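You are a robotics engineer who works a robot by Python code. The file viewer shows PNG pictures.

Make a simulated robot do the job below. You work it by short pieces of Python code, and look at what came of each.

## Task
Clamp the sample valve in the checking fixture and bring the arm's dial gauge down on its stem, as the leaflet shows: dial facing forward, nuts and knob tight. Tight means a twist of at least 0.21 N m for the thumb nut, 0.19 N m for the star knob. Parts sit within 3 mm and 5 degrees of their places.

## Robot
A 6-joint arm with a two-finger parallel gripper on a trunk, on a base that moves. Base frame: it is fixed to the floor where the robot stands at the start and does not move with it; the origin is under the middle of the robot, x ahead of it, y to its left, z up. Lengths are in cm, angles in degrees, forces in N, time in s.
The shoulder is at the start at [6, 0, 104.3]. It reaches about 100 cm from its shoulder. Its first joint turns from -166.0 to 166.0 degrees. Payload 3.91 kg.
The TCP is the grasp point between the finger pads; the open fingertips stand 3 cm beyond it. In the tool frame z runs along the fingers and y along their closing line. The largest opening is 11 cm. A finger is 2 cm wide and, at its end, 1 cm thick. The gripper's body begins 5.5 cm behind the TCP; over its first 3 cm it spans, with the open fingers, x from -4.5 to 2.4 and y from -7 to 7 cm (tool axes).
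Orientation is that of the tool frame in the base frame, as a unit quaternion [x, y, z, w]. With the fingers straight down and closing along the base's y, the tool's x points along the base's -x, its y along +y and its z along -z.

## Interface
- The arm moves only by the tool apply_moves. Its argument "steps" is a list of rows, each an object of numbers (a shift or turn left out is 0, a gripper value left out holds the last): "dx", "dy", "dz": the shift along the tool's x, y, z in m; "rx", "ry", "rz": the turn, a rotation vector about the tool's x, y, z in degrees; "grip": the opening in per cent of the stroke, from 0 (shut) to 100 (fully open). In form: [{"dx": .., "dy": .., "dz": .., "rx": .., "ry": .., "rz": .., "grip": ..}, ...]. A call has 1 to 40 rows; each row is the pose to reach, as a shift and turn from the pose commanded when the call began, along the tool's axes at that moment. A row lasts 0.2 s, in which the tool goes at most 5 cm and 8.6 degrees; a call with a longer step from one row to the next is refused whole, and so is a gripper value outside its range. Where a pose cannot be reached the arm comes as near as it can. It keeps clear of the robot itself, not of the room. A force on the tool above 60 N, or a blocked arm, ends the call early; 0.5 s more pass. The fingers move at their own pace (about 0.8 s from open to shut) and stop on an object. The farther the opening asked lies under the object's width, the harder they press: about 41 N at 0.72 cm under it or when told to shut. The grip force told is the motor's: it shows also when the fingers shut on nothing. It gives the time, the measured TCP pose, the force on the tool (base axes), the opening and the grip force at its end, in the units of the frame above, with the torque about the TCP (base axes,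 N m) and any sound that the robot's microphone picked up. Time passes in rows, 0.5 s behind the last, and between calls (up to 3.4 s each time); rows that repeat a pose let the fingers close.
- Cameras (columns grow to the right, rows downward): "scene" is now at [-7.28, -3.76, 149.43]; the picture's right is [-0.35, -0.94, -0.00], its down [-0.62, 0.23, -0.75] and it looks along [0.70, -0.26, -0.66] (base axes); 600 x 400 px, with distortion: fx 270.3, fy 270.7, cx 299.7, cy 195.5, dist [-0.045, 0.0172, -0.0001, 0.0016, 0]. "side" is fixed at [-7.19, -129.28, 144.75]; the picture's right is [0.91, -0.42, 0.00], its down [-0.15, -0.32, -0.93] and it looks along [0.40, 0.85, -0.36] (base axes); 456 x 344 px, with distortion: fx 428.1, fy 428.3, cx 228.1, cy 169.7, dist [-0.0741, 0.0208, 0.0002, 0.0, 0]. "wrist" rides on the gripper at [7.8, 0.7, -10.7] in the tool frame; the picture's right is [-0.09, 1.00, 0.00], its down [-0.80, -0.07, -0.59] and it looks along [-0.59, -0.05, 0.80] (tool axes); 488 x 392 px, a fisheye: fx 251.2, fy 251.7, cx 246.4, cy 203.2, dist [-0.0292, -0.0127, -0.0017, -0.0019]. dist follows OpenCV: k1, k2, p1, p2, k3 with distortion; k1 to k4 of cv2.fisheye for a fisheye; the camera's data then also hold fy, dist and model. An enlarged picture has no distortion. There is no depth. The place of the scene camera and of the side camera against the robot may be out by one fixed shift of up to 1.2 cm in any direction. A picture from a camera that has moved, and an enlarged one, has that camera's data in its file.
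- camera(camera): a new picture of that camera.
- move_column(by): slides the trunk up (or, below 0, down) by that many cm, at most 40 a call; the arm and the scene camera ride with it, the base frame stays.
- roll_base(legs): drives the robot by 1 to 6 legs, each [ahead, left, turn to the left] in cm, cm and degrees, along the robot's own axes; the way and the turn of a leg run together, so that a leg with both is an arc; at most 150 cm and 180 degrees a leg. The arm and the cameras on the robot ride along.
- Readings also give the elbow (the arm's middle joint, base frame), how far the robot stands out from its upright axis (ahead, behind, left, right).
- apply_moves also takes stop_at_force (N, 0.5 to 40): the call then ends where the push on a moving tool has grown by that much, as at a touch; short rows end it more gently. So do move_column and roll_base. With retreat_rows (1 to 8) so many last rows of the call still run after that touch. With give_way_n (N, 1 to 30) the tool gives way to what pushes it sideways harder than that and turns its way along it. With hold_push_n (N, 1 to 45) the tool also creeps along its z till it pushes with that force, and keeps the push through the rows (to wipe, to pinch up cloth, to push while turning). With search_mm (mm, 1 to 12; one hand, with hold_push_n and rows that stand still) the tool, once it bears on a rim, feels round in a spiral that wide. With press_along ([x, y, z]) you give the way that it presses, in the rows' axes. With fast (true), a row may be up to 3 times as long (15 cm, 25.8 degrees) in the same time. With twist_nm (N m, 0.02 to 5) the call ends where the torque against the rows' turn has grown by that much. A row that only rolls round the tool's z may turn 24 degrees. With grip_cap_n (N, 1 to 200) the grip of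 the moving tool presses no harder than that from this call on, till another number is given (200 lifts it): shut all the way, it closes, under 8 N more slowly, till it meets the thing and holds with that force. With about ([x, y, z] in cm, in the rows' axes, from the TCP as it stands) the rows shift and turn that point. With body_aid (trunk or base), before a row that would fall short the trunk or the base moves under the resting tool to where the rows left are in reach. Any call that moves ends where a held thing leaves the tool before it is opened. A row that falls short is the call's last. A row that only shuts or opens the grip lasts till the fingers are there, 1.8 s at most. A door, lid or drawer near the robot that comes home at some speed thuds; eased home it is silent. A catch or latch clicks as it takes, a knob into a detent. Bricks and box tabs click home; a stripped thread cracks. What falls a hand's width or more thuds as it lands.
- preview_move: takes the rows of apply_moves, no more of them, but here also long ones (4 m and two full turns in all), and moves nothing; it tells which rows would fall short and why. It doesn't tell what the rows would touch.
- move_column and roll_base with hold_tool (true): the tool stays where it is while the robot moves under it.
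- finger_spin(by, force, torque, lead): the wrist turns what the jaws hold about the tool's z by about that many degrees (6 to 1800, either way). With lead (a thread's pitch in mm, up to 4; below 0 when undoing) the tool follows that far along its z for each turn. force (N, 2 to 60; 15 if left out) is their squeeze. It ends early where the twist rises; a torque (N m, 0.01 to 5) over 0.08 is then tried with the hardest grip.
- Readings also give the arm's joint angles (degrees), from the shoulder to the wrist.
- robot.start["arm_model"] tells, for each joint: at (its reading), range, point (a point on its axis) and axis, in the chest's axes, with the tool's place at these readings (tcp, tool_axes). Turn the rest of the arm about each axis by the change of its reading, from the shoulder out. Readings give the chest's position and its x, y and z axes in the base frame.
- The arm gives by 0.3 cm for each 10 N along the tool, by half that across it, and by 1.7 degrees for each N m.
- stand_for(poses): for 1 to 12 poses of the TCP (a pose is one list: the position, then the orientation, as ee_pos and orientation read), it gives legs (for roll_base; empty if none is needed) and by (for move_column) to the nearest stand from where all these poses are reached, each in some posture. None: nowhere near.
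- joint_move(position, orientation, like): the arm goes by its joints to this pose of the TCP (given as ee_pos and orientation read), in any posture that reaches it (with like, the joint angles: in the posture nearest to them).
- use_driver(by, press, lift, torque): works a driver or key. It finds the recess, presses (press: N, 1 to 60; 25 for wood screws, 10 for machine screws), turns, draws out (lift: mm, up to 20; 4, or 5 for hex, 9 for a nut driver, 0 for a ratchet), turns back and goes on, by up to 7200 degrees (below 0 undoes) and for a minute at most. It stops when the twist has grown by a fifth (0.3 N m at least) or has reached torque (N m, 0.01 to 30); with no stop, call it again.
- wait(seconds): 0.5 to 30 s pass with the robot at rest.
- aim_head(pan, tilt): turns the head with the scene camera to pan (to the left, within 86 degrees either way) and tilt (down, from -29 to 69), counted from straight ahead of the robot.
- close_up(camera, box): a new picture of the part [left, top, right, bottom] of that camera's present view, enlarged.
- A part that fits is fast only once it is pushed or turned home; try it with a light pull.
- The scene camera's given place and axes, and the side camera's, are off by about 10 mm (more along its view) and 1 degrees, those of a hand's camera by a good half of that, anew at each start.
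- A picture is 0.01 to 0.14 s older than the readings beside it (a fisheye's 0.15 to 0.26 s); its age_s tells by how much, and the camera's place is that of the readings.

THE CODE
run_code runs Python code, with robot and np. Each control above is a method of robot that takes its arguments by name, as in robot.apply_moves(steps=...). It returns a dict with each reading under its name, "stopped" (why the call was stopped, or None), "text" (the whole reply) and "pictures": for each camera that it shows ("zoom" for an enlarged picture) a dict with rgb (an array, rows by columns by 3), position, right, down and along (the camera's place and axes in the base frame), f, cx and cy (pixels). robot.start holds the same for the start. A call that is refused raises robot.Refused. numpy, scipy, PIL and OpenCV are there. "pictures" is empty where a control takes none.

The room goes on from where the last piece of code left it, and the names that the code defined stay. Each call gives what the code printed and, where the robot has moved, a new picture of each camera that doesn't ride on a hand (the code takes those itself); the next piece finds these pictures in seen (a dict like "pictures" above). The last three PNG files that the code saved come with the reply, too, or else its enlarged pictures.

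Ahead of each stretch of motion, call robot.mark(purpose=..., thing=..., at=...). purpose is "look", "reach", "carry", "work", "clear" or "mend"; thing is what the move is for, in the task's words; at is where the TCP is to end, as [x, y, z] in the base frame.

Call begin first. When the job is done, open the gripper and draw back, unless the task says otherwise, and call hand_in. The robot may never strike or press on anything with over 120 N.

Request:
begin()

```text
The code runs in /workdir/runs/start0.
time_s: 0.0
ee_pos: [16.03, -31.3, 124.18]
orientation: [0.0, 1.0, 0.0, 0.0]
contact_force: [0.4, 0.2, -0.5]
wrist_torque: [0.01, 0.01, 0.0]
grip_width: 11.01
finger_force: 0.1
joint angles: [60.6, 1.3, 0.0, 85.1, 0.0, 93.6, -60.6]
elbow: [4.0, 3.32, 147.56]
trunk travel left (down, up): [-45.8, 8.2]
robot x, y, heading: [-0.01, -0.08, 0.2]
stands out: [28.0, 28.0, 28.0, 38.3]
chest position: [-0.09, -0.04, 104.25]
chest axes: [[1.0, 0.0, 0.0003], [0.0, 1.0, 0.0006], [-0.0003, -0.0006, 1.0]]
head pan, tilt: [-20.6, 41.4]
at 0 s; pictures: scene, side
```

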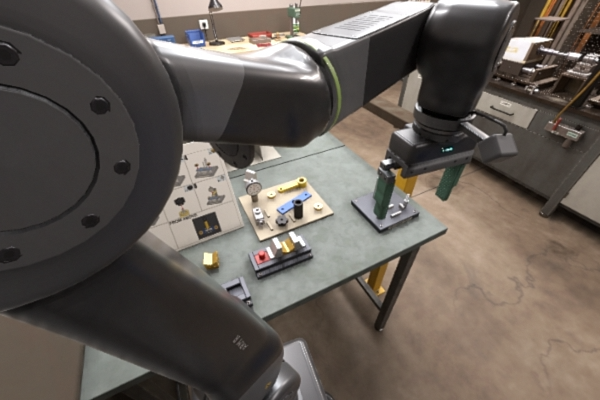

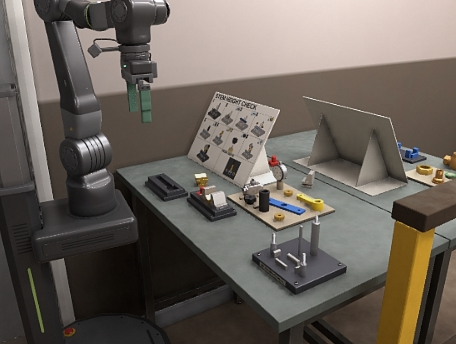

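```python
import json
print(robot.start.keys())
print(robot.start['arm_model'])
from PIL import Image
def save(p,name):
    Image.fromarray(np.asarray(p['rgb']).astype(np.uint8)).save(name)
r=robot.close_up(camera='side',box=[180,85,290,195]); print(r['text']); save(r['pictures']['zoom'],'a.png')
r=robot.close_up(camera='scene',box=[140,135,260,255]); save(r['pictures']['zoom'],'b.png')
r=robot.close_up(camera='scene',box=[230,160,340,250]); save(r['pictures']['zoom'],'c.png')
print({k:v for k,v in r['pictures']['zoom'].items() if k!='rgb'}, r['pictures']['zoom']['rgb'].shape)
```

```text
dict_keys(['stopped', 'text', 'time_s', 'ee_pos', 'orientation', 'contact_force', 'wrist_torque', 'grip_width', 'finger_force', 'joint angles', 'elbow', 'trunk travel left (down, up)', 'robot x, y, heading', 'stands out', 'chest position', 'chest axes', 'head pan, tilt', 'pictures', 'arm_model'])
{'at': [60.58, 1.25, 0.0, 85.14, -0.01, 93.6, -60.58], 'range': [[-164.0, 164.0], [-84.0, 118.0], [0.0, 0.0], [2.0, 152.0], [-164.0, 164.0], [-115.0, 115.0], [-172.0, 172.0]], 'point': [[6.02, 0.05, -17.99], [6.03, 0.06, 0.01], [6.17, -0.18, 12.91], [4.05, 3.62, 43.11], [9.85, -6.67, 38.85], [16.18, -31.14, 40.4], [16.18, -31.15, 33.4]], 'axis': [[-0.0003, -0.0006, -1.0], [0.8711, 0.4912, -0.0005], [0.0, 0.0, 0.0], [0.8711, 0.4912, -0.0005], [0.4902, -0.8693, 0.0632], [0.8711, 0.4912, -0.0006], [-0.0003, -0.0007, -1.0]], 'slides': [False, False, False, False, False, False, False], 'tcp': [16.17, -31.16, 19.9], 'tool_axes': [[-1.0, 0.0, 0.0003], [0.0, 1.0, -0.0007], [-0.0003, -0.0007, -1.0]]}
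3.14 times; it has an f, cx and cy of its own
{'position': array([ -7.28,  -3.76, 149.43]), 'right': array([-3.523e-01, -9.359e-01, -7.000e-04]), 'down': array([-0.6191,  0.2336, -0.7498]), 'along': array([ 0.7019, -0.2638, -0.6617]), 'f': 1183.6, 'cx': 365.2, 'cy': 156.0, 'age_s': 0.088} (396, 600, 3)
at 0 s; pictures: a.png, b.png, c.png
```

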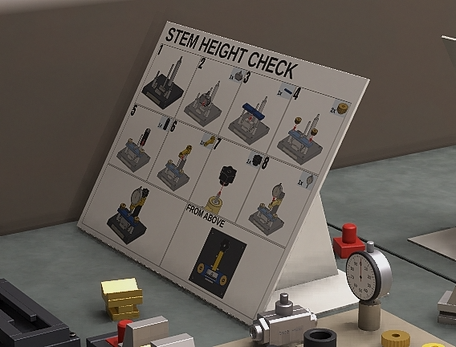

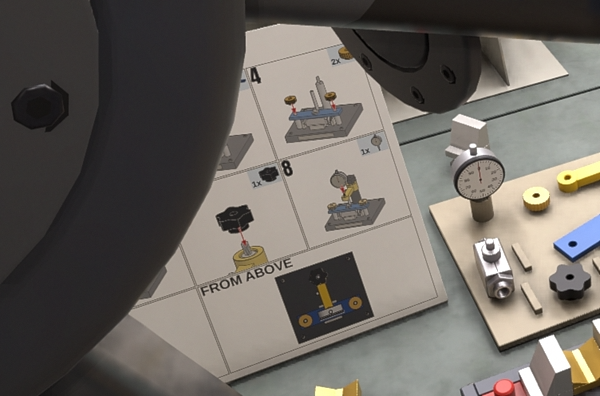

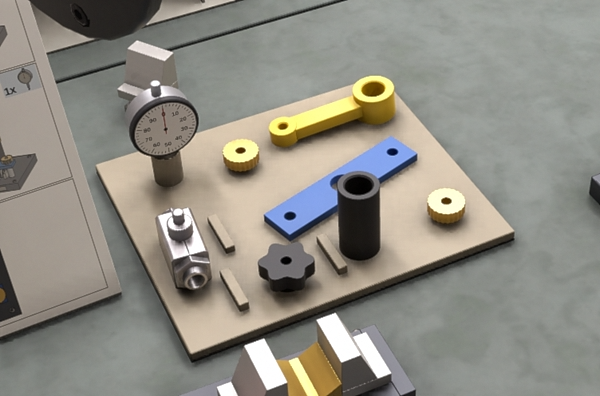

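```python
def z(cam,box,name,scale=1):
    r=robot.close_up(camera=cam,box=box); p=r['pictures']['zoom']
    im=Image.fromarray(np.asarray(p['rgb']).astype(np.uint8))
    if scale!=1: im=im.resize((int(im.width*scale),int(im.height*scale)),Image.LANCZOS)
    im.save(name); return p
z('side',[200,95,252,140],'a.png',2)
z('side',[230,100,282,150],'b.png',2)
z('side',[190,125,255,185],'c.png',2)
```

```text
at 0 s; pictures: a.png, b.png, c.png
```

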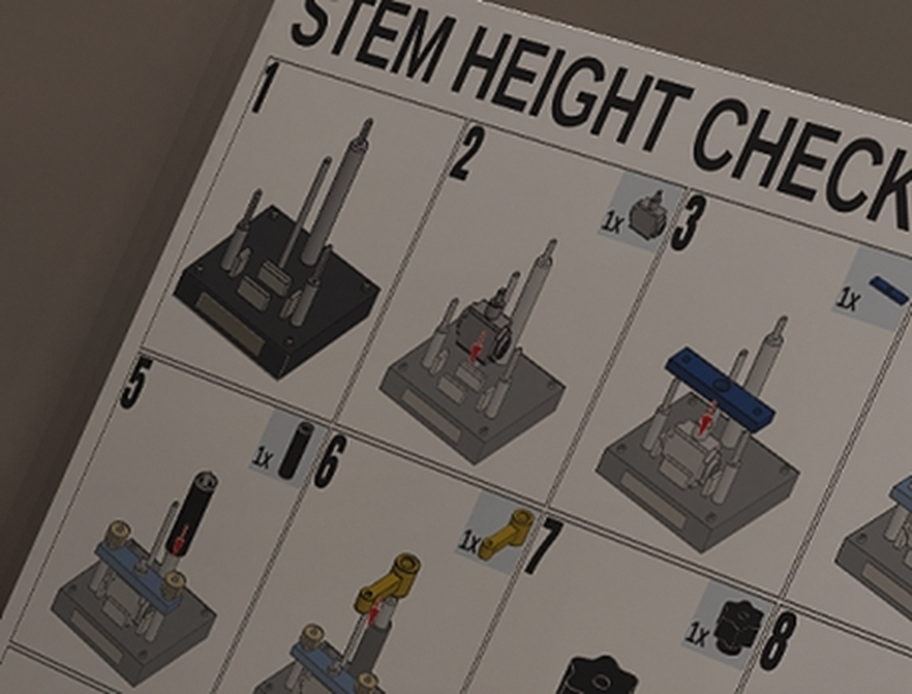

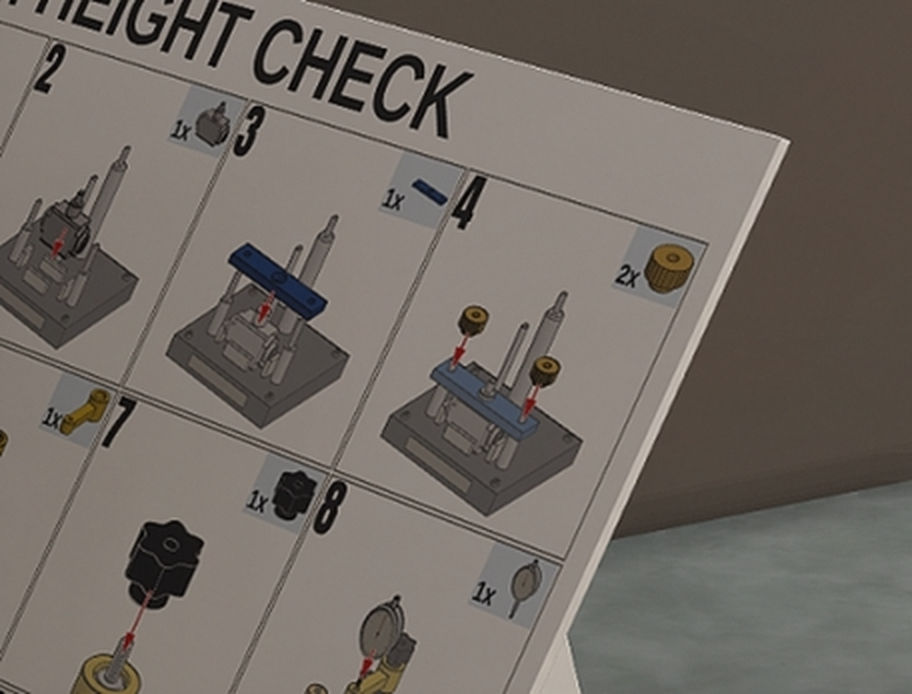

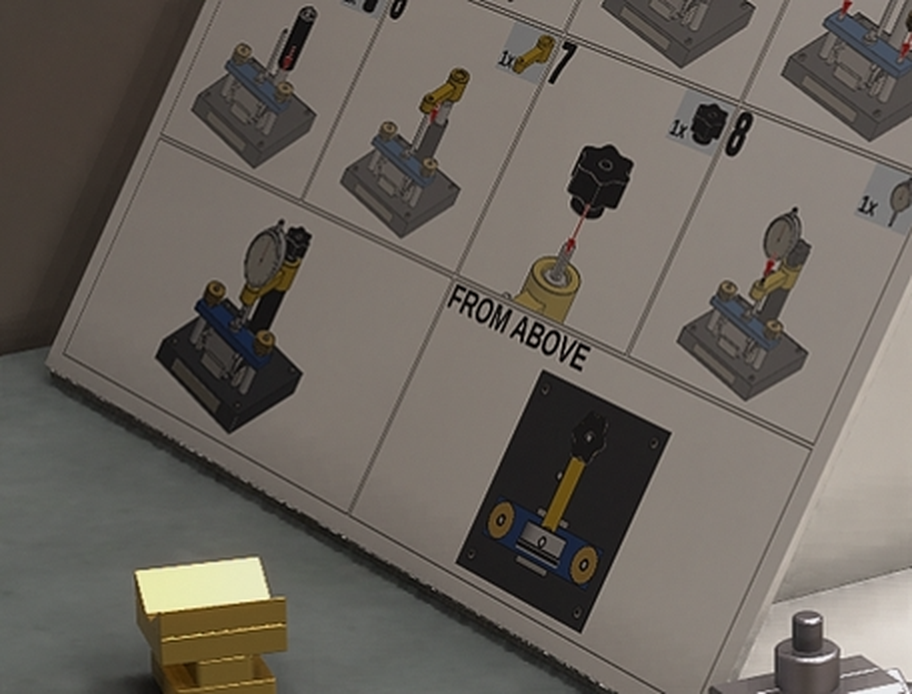

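```python
z('side',[245,210,355,300],'a.png',2)
z('side',[220,145,340,235],'b.png',2)
z('scene',[345,175,430,240],'c.png',2)
```

```text
at 0 s; pictures: a.png, b.png, c.png
```

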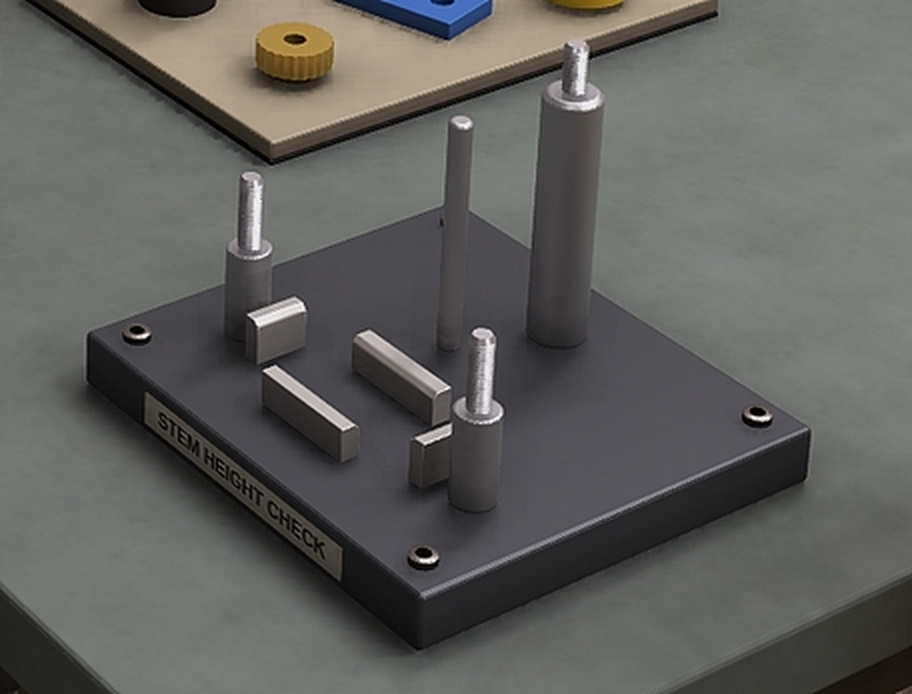

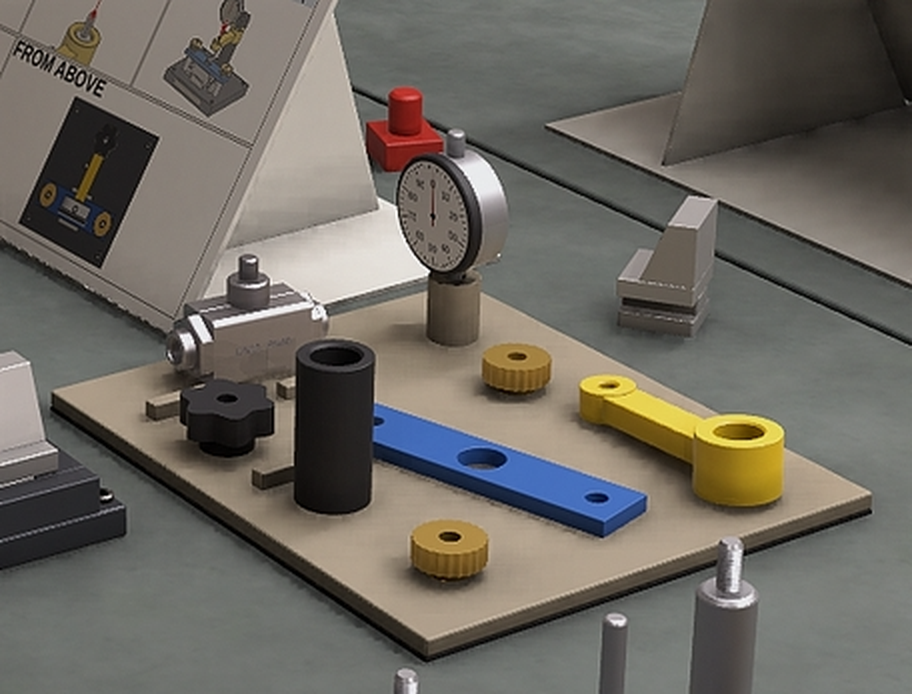

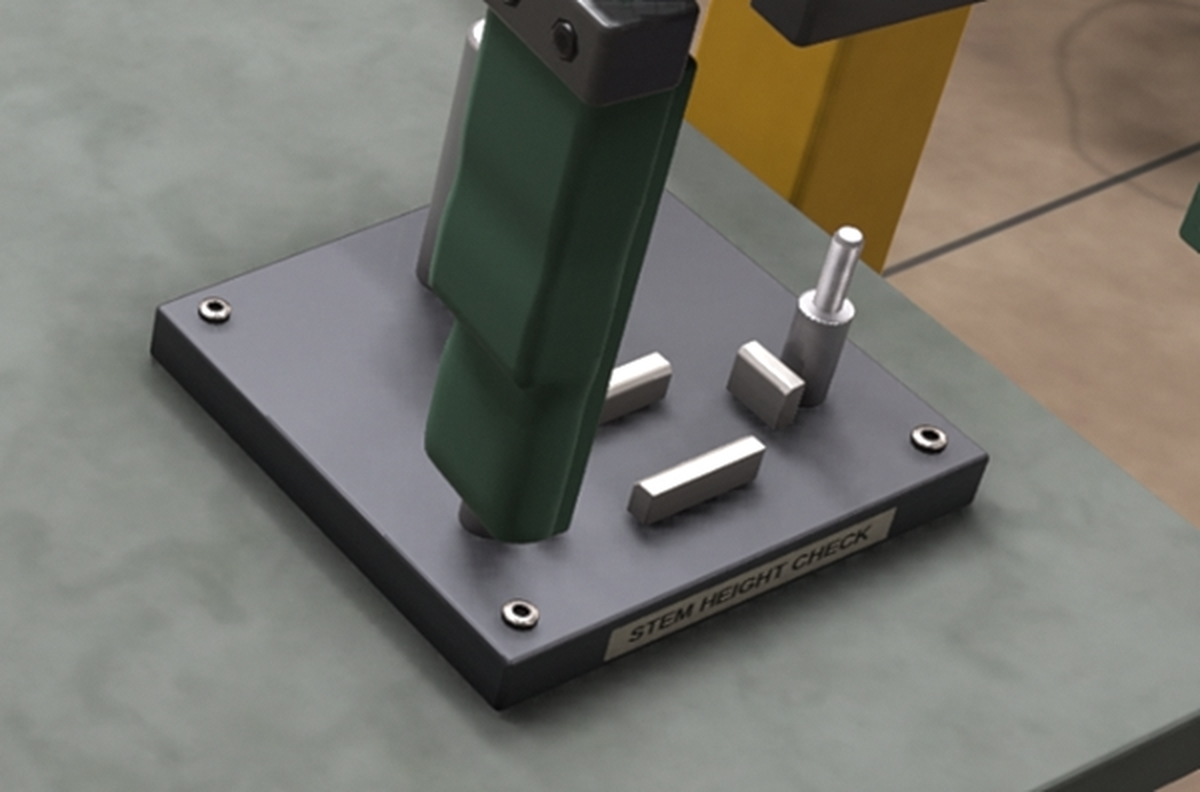

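```python
import cv2
from scipy.spatial.transform import Rotation as Rot
r=robot.camera(camera='wrist'); print(r['text']); p=r['pictures']['wrist']; print({k:v for k,v in p.items() if k!='rgb'})
Image.fromarray(p['rgb']).resize((976,784),Image.LANCZOS).save('a.png')
print({k:v for k,v in robot.start['pictures']['side'].items() if k!='rgb'})
print({k:v for k,v in robot.start['pictures']['scene'].items() if k!='rgb'})
z('side',[225,140,285,195],'b.png',2)
z('side',[215,125,270,175],'c.png',2)
```

```text
taken
{'position': array([  8.43, -30.84, 134.74]), 'right': array([8.790e-02, 9.961e-01, 7.000e-04]), 'down': array([ 0.8008, -0.0711,  0.5948]), 'along': array([ 0.5926, -0.0517, -0.8039]), 'f': 251.2, 'cx': 246.4, 'cy': 203.2, 'fy': 251.7, 'dist': array([-0.0292, -0.0127, -0.0017, -0.0019]), 'model': 'fisheye', 'age_s': 0.22}
{'position': array([  -7.19, -129.28,  144.75]), 'right': array([ 0.9052, -0.425 ,  0.    ]), 'down': array([-0.1522, -0.3241, -0.9337]), 'along': array([ 0.3968,  0.8452, -0.3581]), 'f': 428.1, 'cx': 228.1, 'cy': 169.7, 'fy': 428.3, 'dist': array([-0.0741,  0.0208,  0.0002,  0.    ,  0.    ]), 'model': 'radial', 'age_s': 0.1}
{'position': array([ -7.28,  -3.76, 149.43]), 'right': array([-3.523e-01, -9.359e-01, -7.000e-04]), 'down': array([-0.6191,  0.2336, -0.7498]), 'along': array([ 0.7019, -0.2638, -0.6617]), 'f': 270.3, 'cx': 299.7, 'cy': 195.5, 'fy': 270.7, 'dist': array([-0.045 ,  0.0172, -0.0001,  0.0016,  0.    ]), 'model': 'radial', 'age_s': 0.088}
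at 0 s; pictures: a.png, b.png, c.png
```

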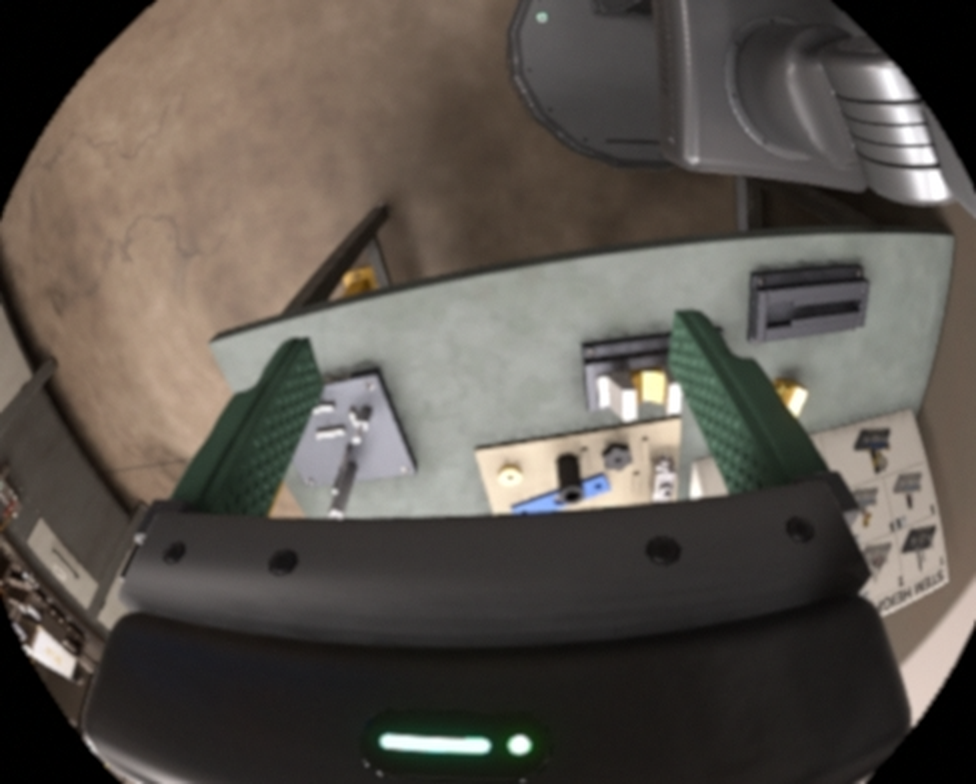

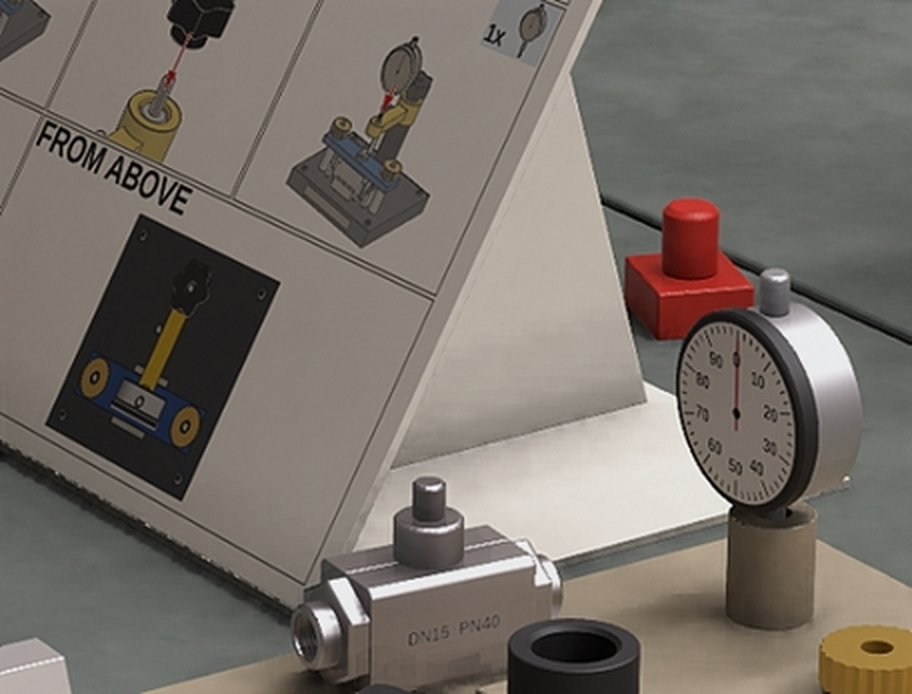

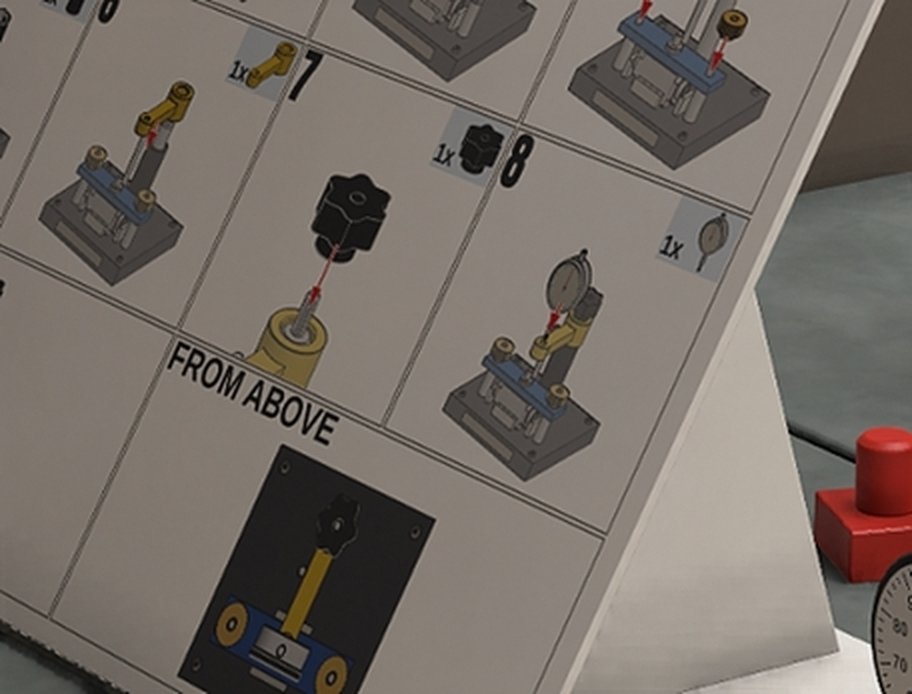

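```python
P={}
def z(cam,box,name,scale=2,key=None):
    r=robot.close_up(camera=cam,box=box); p=dict(r['pictures']['zoom'])
    p['scale']=scale; p['cam']=cam
    p['ee']=(np.array(r['ee_pos']),np.array(r['orientation'])) if 'ee_pos' in r else None
    im=Image.fromarray(np.asarray(p['rgb']).astype(np.uint8))
    if scale!=1: im=im.resize((int(im.width*scale),int(im.height*scale)),Image.BICUBIC)
    if name: im.save(name)
    if key: P[key]=p
    return p
def ray(p,u,v):
    s=p.get('scale',1); u=(u+.5)/s-.5; v=(v+.5)/s-.5
    x=(u-p['cx'])/p['f']; y=(v-p['cy'])/p.get('fy',p['f'])
    if 'dist' in p:
        K=np.eye(3)
        if p['model']=='fisheye':
            x,y=cv2.fisheye.undistortPoints(np.array([[[x,y]]],float),K,np.array(p['dist'],float))[0,0]
        else:
            x,y=cv2.undistortPoints(np.array([[[x,y]]],float),K,np.array(p['dist'],float))[0,0]
    d=x*p['right']+y*p['down']+p['along']
    return np.array(p['position'],float),d/np.linalg.norm(d)
def tri(obs):
    A=np.zeros((3,3));b=np.zeros(3);rs=[]
    for k,u,v in obs:
        o,d=ray(P[k],u,v); M=np.eye(3)-np.outer(d,d); A+=M; b+=M@o; rs.append((M,o))
    X=np.linalg.solve(A,b)
    return X,[round(float(np.linalg.norm(M@(X-o))),2) for M,o in rs]
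def onz(k,u,v,zz):
    o,d=ray(P[k],u,v); return o+d*(zz-o[2])/d[2]
np.set_printoptions(precision=2,suppress=True)
z('side',[245,210,355,300],None,key='sF')
z('side',[220,145,340,235],None,key='sT')
z('scene',[345,175,430,240],None,key='cF')
z('scene',[230,160,340,250],'a.png',key='cT')
p=z('wrist',[140,170,220,265],'b.png',key='wF0')
z('wrist',[230,195,360,270],'c.png',key='wT0')
print({k:v for k,v in p.items() if k!='rgb'})
print('FL',tri([('sF',137,331),('cF',520,613)]))
print('FR',tri([('sF',424,555),('cF',929,437)]))
print('studR',tri([('sF',483,333),('cF',849,235)]))
print('nutA',tri([('sT',450,537),('cT',892,403)]))
print('nutB',tri([('sT',517,356),('cT',481,301)]))
print('knob',tri([('sT',229,398),('cT',572,522)]))
print('valve',tri([('sT',249,258),('cT',357,425)]))
print('dialtop',tri([('sT',456,133),('cT',312,168)]))
print('sleeve',tri([('sT',335,353),('cT',717,370)]))
print('armbig',tri([('sT',739,431),('cT',746,176)]))
print('armsmall',tri([('sT',608,386),('cT',564,250)]))
print('bar1',tri([('sT',596,497),('cT',785,304)]))
print('bar2',tri([('sT',376,421),('cT',579,432)]))
```

```text
{'position': array([  8.43, -30.84, 134.74]), 'right': array([0.09, 1.  , 0.  ]), 'down': array([ 0.8 , -0.07,  0.59]), 'along': array([ 0.59, -0.05, -0.8 ]), 'f': 1184.1, 'cx': 581.8, 'cy': 168.5, 'age_s': 0.22, 'scale': 2, 'cam': 'wrist', 'ee': None}
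FL (array([ 38.54, -48.44,  86.02]), [0.84, 0.84])
FR (array([ 40.24, -62.84,  85.99]), [0.9, 0.9])
studR (array([ 43.35, -60.8 ,  91.57]), [0.91, 0.91])
nutA (array([ 53.93, -33.26,  86.27]), [0.98, 0.98])
nutB (array([ 65.51, -19.94,  86.35]), [1.09, 1.09])
knob (array([ 51.51, -19.42,  87.01]), [0.94, 0.94])
valve (array([ 55.97, -12.82,  90.16]), [0.94, 0.94])
dialtop (array([ 65.71, -13.95,  94.75]), [1.08, 1.08])
sleeve (array([ 52.98, -25.66,  91.28]), [0.94, 0.94])
armbig (array([ 68.04, -32.55,  87.54]), [1.11, 1.11])
armsmall (array([ 67.48, -24.14,  86.26]), [1.06, 1.06])
bar1 (array([ 61.68, -31.84,  85.63]), [1.08, 1.08])
bar2 (array([ 57.46, -21.53,  85.56]), [1.02, 1.02])
at 0 s; pictures: a.png, b.png, c.png
```

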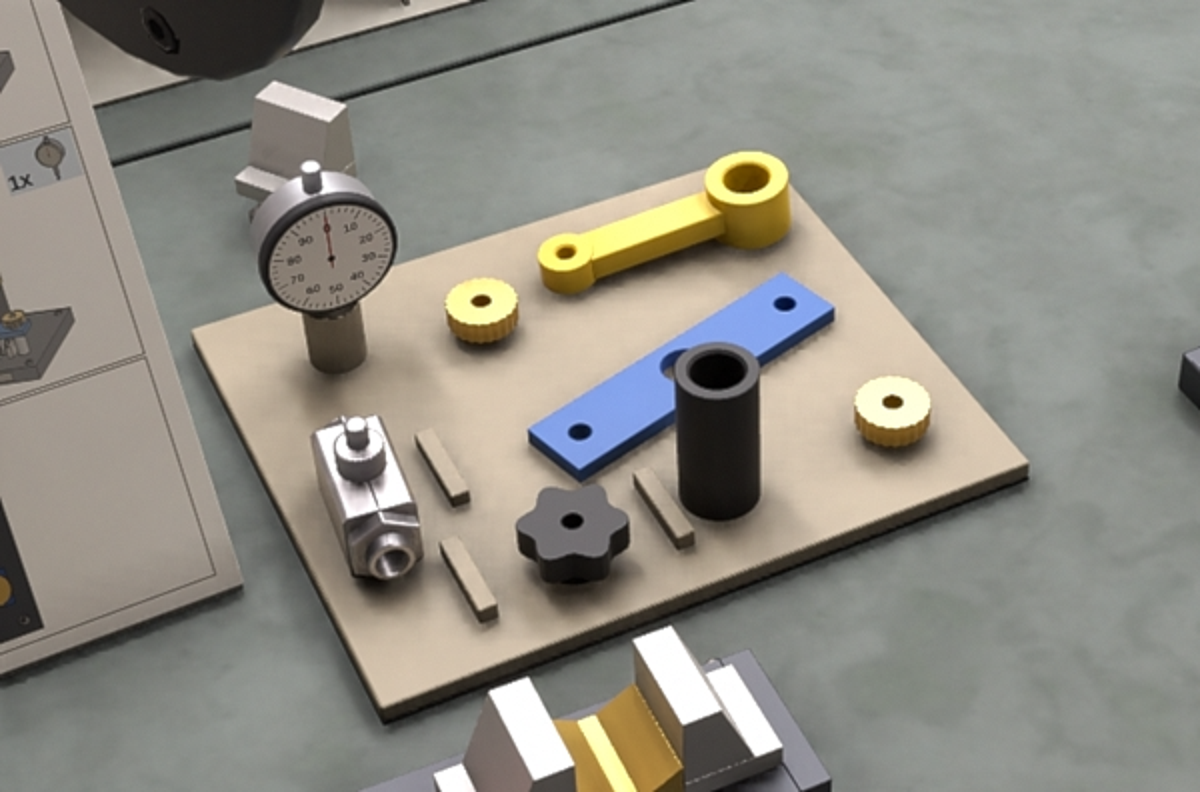

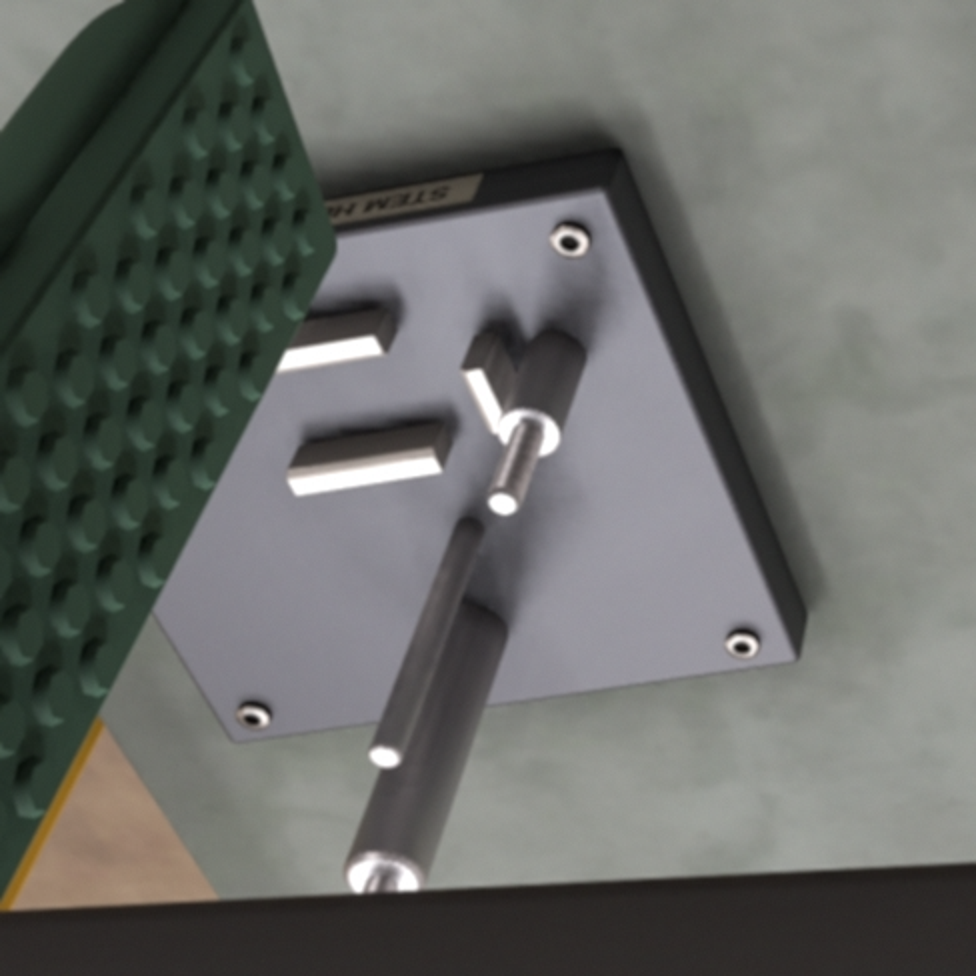

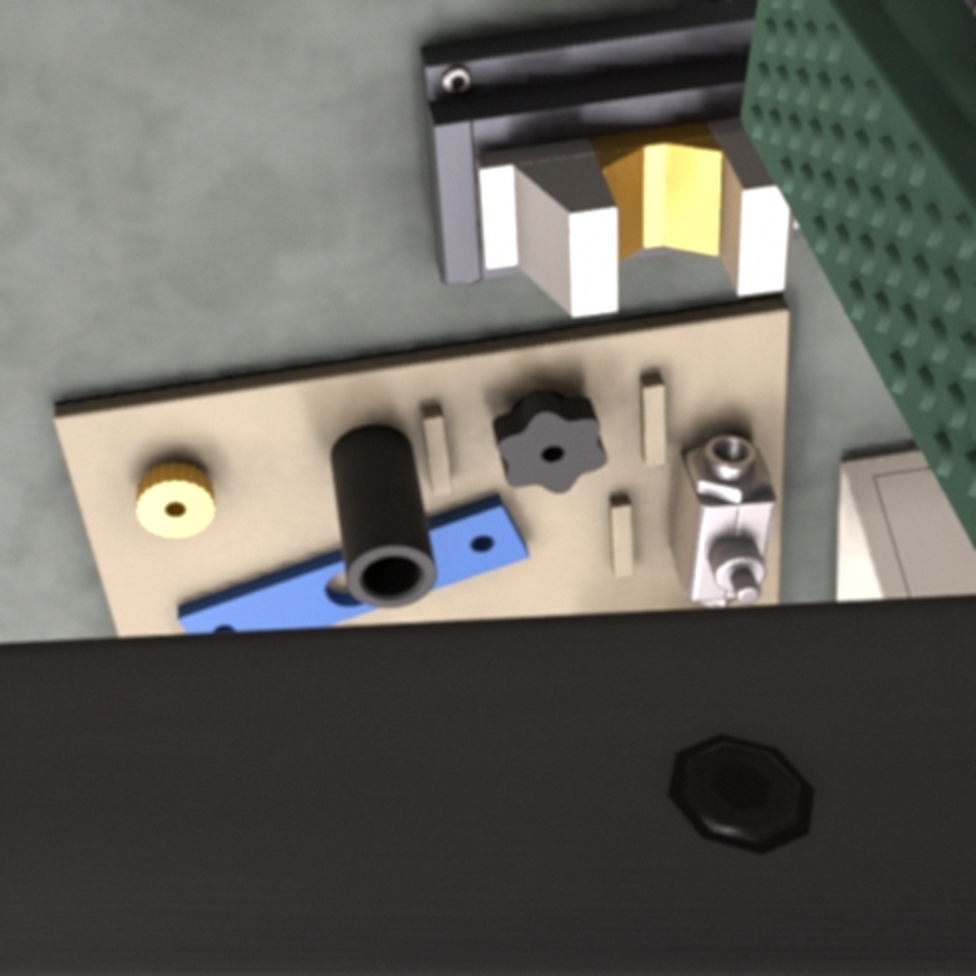

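```python
z('wrist',[100,160,190,265],'a.png',key='wfL')
z('wrist',[320,145,420,255],'b.png',key='wfR')
z('side',[110,55,175,130],'c.png',key='sfing')
```

```text
at 0 s; pictures: a.png, b.png, c.png
```

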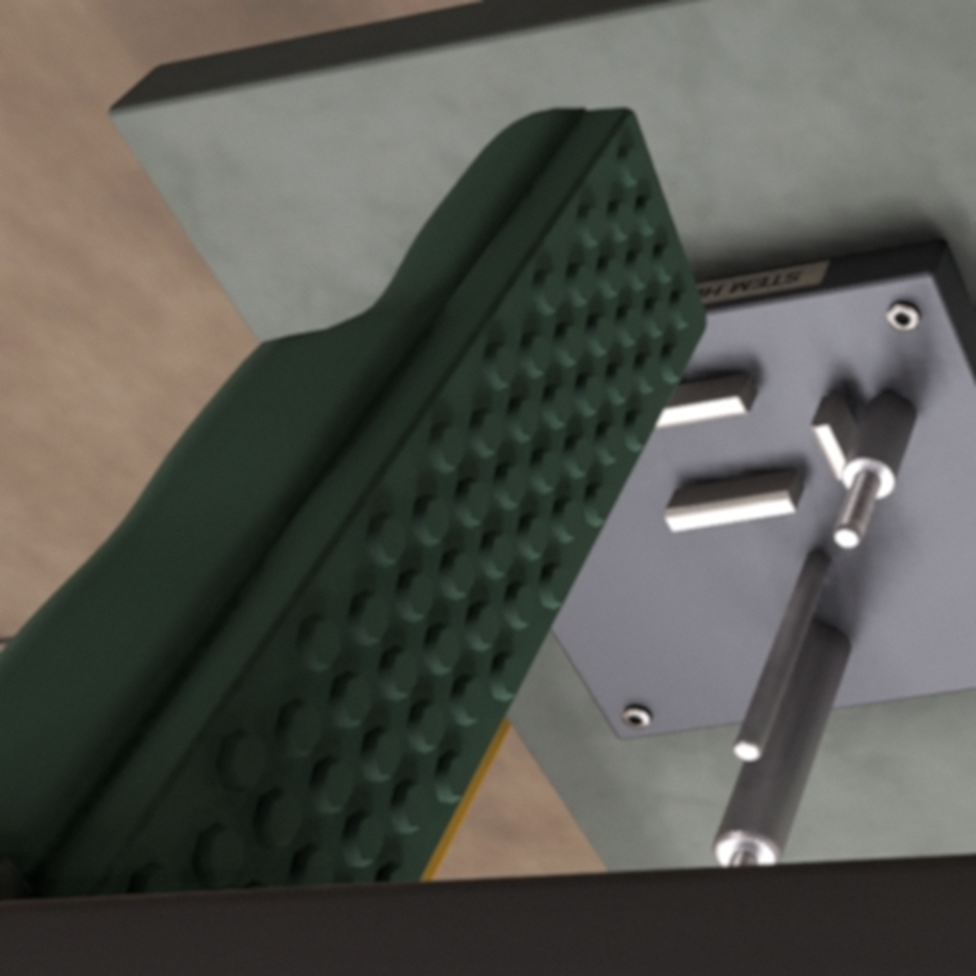

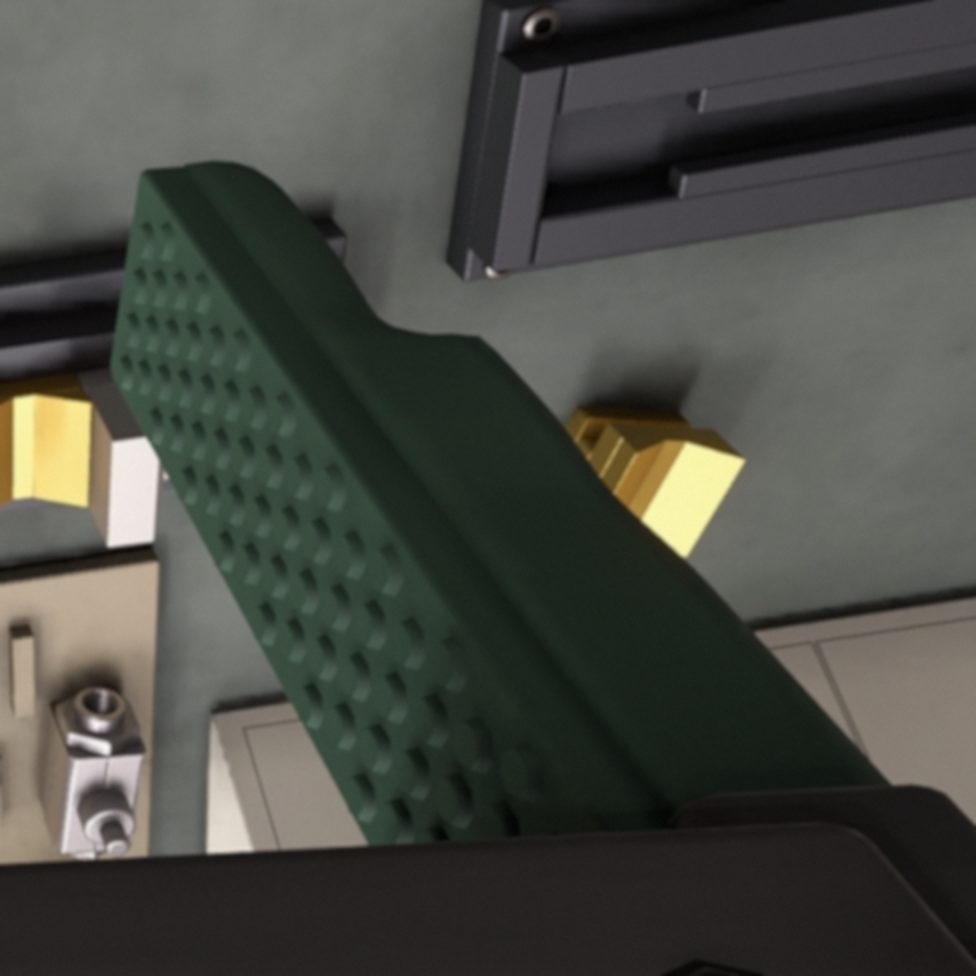

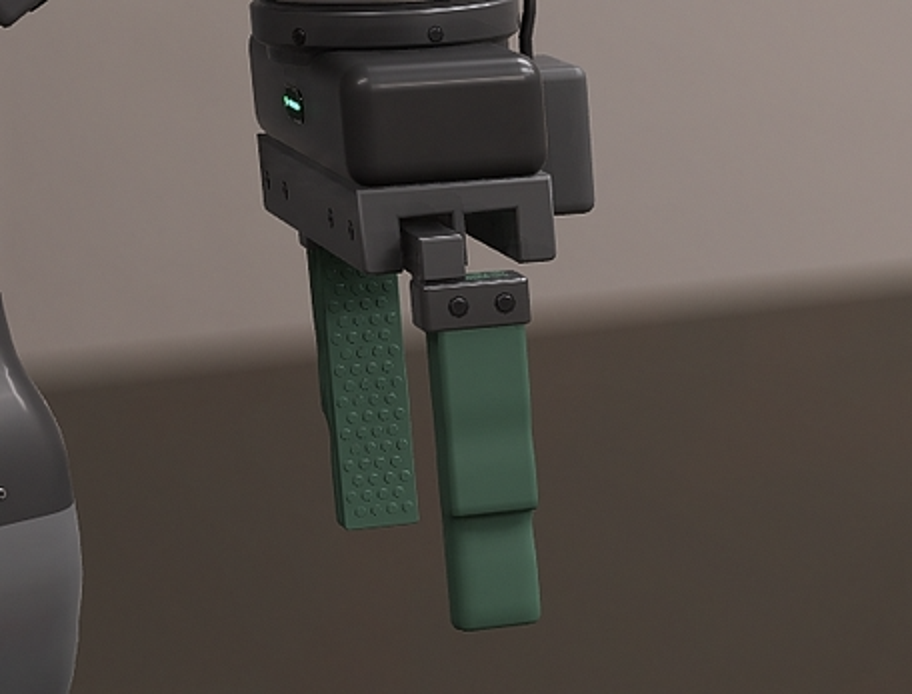

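```python
from scipy.optimize import least_squares
ee0=np.array(robot.start['ee_pos']); q0=np.array(robot.start['orientation'])
for k in P: P[k]['view']={'side':'side','scene':'scene','wrist':'w0'}[P[k]['cam']]
OBS=[]
def add(k,**kw):
    for n,(u,v) in kw.items(): OBS.append((k,n,u,v))
add('sF',FL=(137,331),FR=(424,555),BR=(757,413),studR=(483,333),studL=(251,177),pin=(461,122),col=(575,46),shL=(249,247),shR=(478,408),colsh=(574,94),
    cFL=(88,334),cFR=(420,596),cBR=(809,430))
add('cF',FL=(520,613),FR=(929,437),BL=(214,309),studR=(849,235),shR=(826,306),cFL=(506,666),cFR=(989,456),cBL=(158,306))
add('wF0',FL=(570,241),BL=(742,646),BR=(253,717),studL=(503,503),pin=(385,756),shL=(529,432),colsh=(383,875),cFL=(604,187),cBL=(799,660),cBR=(234,742))
add('sT',nutA=(450,537),nutB=(517,356),knob=(229,398),valve=(249,258),dialtop=(456,133),sleeve=(335,353),armbig=(739,431),armsm=(608,386),barR=(596,497),barL=(376,421),
    tFR=(428,641),tBR=(872,494),tFL=(52,394),barC=(481,458))
add('cT',nutA=(892,402),nutB=(481,301),knob=(572,521),valve=(357,424),dialtop=(311,167),sleeve=(717,369),armbig=(746,177),armsm=(565,252),barR=(785,303),barL=(579,431),
    tFR=(1028,464),tFL=(385,709),tBL=(192,330))
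add('wT0',nutA=(175,509),knob=(553,453),valve=(746,594),sleeve=(391,575),barL=(482,543),tFR=(56,417),tFL=(788,309))
add('wfL',f_mp=(632,110),f_mm=(706,322))
add('wfR',f_pp=(146,172),f_pm=(112,368))
add('sfing',f_pp=(341,528),f_pm=(417,521))
TOOLPTS={'f_mp':[1,-5.5,3],'f_mm':[-1,-5.5,3],'f_pp':[1,5.5,3],'f_pm':[-1,5.5,3]}
def camR(p): 
    R=np.array([p['right'],p['down'],p['along']]).T
    U,_,Vt=np.linalg.svd(R); return U@Vt
def proj(p,X,o=None,R=None):
    if o is None: o=np.array(p['position']);R=camR(p)
    c=(np.atleast_2d(X)-o)@R
    s=p.get('scale',1)
    u=c[:,0]/c[:,2]*p['f']+p['cx']; v=c[:,1]/c[:,2]*p.get('fy',p['f'])+p['cy']
    return np.stack([(u+.5)*s-.5,(v+.5)*s-.5],1)
R0=Rot.from_quat(q0).as_matrix()
def run_ba0():
    names=sorted({o[1] for o in OBS if o[1] not in TOOLPTS})
    X0={}
    for n in names:
        ob=[(k,u,v) for k,m,u,v in OBS if m==n]
        X0[n]=tri(ob)[0] if len(ob)>1 else onz(*ob[0],85)
    cams=['side','scene','wrist']
    x0=np.concatenate([np.zeros(18)]+[X0[n] for n in names])
    def un(x):
        return {c:x[6*i:6*i+6] for i,c in enumerate(cams)},{n:x[18+3*i:21+3*i] for i,n in enumerate(names)}
    def res(x,v=False):
        C,X=un(x); out=[]
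        for k,n,u,vv in OBS:
            p=P[k]; d=C[p['cam']]; R=camR(p); o=p['position']+R@d[:3]; R=R@Rot.from_rotvec(np.radians(d[3:])).as_matrix()
            Xw=X[n] if n in X else ee0+R0@np.array(TOOLPTS[n])
            e=proj(p,Xw,o,R)[0]-[u,vv]
            if v and np.linalg.norm(e)>3: print(k,n,e)
            out+=list(e/(1.5 if n in X else 8))
        for c,sg in zip(cams,[1.2,1.2,.5]): out+=list(C[c][:3]/sg)+list(C[c][3:]/(1 if sg>1 else .5))
        for a,b in [('FL','FR'),('FL','BL'),('FL','BR'),('cFL','cFR'),('cFL','cBL'),('cFL','cBR'),('tFL','tFR'),('tFL','tBR'),('tFL','tBL'),('nutA','nutB'),('barL','barR'),('barL','barC'),('studL','studR'),('shL','shR')]:
            out.append((X[a][2]-X[b][2])/.02)
        for a,b in [('studL','shL'),('studR','shR'),('col','colsh')]:
            out+=list((X[a][:2]-X[b][:2])/.03)
        return np.array(out)
    s=least_squares(res,x0); res(s.x,True); C,X=un(s.x)
    print(s.cost); print(C)
    for n in names: print(n,X[n])
    return C,X
C,X=run_ba0()
```

```text
wfL f_mp [ 0.21 -5.48]
wfL f_mm [6.35 8.11]
wfR f_pp [-4.28 -8.06]
wfR f_pm [-2.21  5.98]
sfing f_pm [-2.54 -3.21]
17.073982431078303
{'side': array([ 0.37, -0.24,  1.1 ,  0.18, -0.2 ,  0.58]), 'scene': array([ 0.38, -1.21, -1.18,  0.52, -0.94,  0.23]), 'wrist': array([ 0.35, -0.23,  0.65,  0.07, -0.38, -0.32])}
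BL [ 52.72 -46.33  87.02]
BR [ 54.36 -60.62  87.02]
FL [ 39.19 -47.9   87.02]
FR [ 40.86 -62.22  87.02]
armbig [ 68.84 -31.71  88.52]
armsm [ 68.28 -23.28  87.24]
barC [ 60.3  -25.85  86.61]
barL [ 58.23 -20.76  86.61]
barR [ 62.48 -31.06  86.61]
cBL [ 53.69 -45.    86.7 ]
cBR [ 55.58 -61.68  86.7 ]
cFL [ 37.94 -46.81  86.7 ]
cFR [ 39.87 -63.53  86.71]
col [ 51.68 -53.71  97.34]
colsh [ 51.68 -53.71  95.57]
dialtop [ 66.63 -13.07  95.78]
knob [ 52.27 -18.68  88.03]
nutA [ 54.65 -32.59  87.33]
nutB [ 66.38 -19.05  87.33]
pin [ 48.11 -52.78  95.03]
shL [ 42.63 -49.1   89.96]
shR [ 43.95 -60.23  89.96]
sleeve [ 53.7  -25.02  92.29]
studL [ 42.63 -49.1   92.56]
studR [ 43.96 -60.23  92.56]
tBL [70.81 -7.57 85.72]
tBR [ 73.8  -34.28  85.72]
tFL [ 48.   -10.24  85.72]
tFR [ 51.08 -36.86  85.71]
valve [ 56.81 -12.05  91.18]
at 0 s; pictures: none, as the robot has not moved
```

```python
CAL=C
def cam_of(k):
    p=P[k]; d=CAL[p['cam']]; R=camR(p); o=p['position']+R@d[:3]; R=R@Rot.from_rotvec(np.radians(d[3:])).as_matrix(); return o,R
def ray2(k,u,v):
    p=P[k]; o,R=cam_of(k); s=p['scale']; u=(u+.5)/s-.5; v=(v+.5)/s-.5
    d=R@np.array([(u-p['cx'])/p['f'],(v-p['cy'])/p['f'],1]); return o,d/np.linalg.norm(d)
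def tri2(obs):
    A=np.zeros((3,3));b=np.zeros(3);rs=[]
    for k,u,v in obs:
        o,d=ray2(k,u,v); M=np.eye(3)-np.outer(d,d); A+=M; b+=M@o; rs.append((M,o))
    X=np.linalg.solve(A,b)
    return X,[round(float(np.linalg.norm(M@(X-o))),2) for M,o in rs]
def onz2(k,u,v,zz):
    o,d=ray2(k,u,v); return o+d*(zz-o[2])/d[2]
def pr(k,X):
    o,R=cam_of(k); return proj(P[k],np.array(X,float),o,R)
z('side',[230,100,290,200],'a.png',key='sL')
z('side',[238,165,282,198],'b.png',key='sV')
z('scene',[250,200,280,230],'c.png',key='cV')
print(tri2([('cT',243,588),('wT0',841,462)]))
o,d=ray2('cT',243,588); o,d2=ray2('cT',62,0); nL=np.cross(d,d2); oL=o
```

```text
(array([56.4 , -6.74, 84.95]), [0.1, 0.1])
at 0 s; pictures: a.png, b.png, c.png
```

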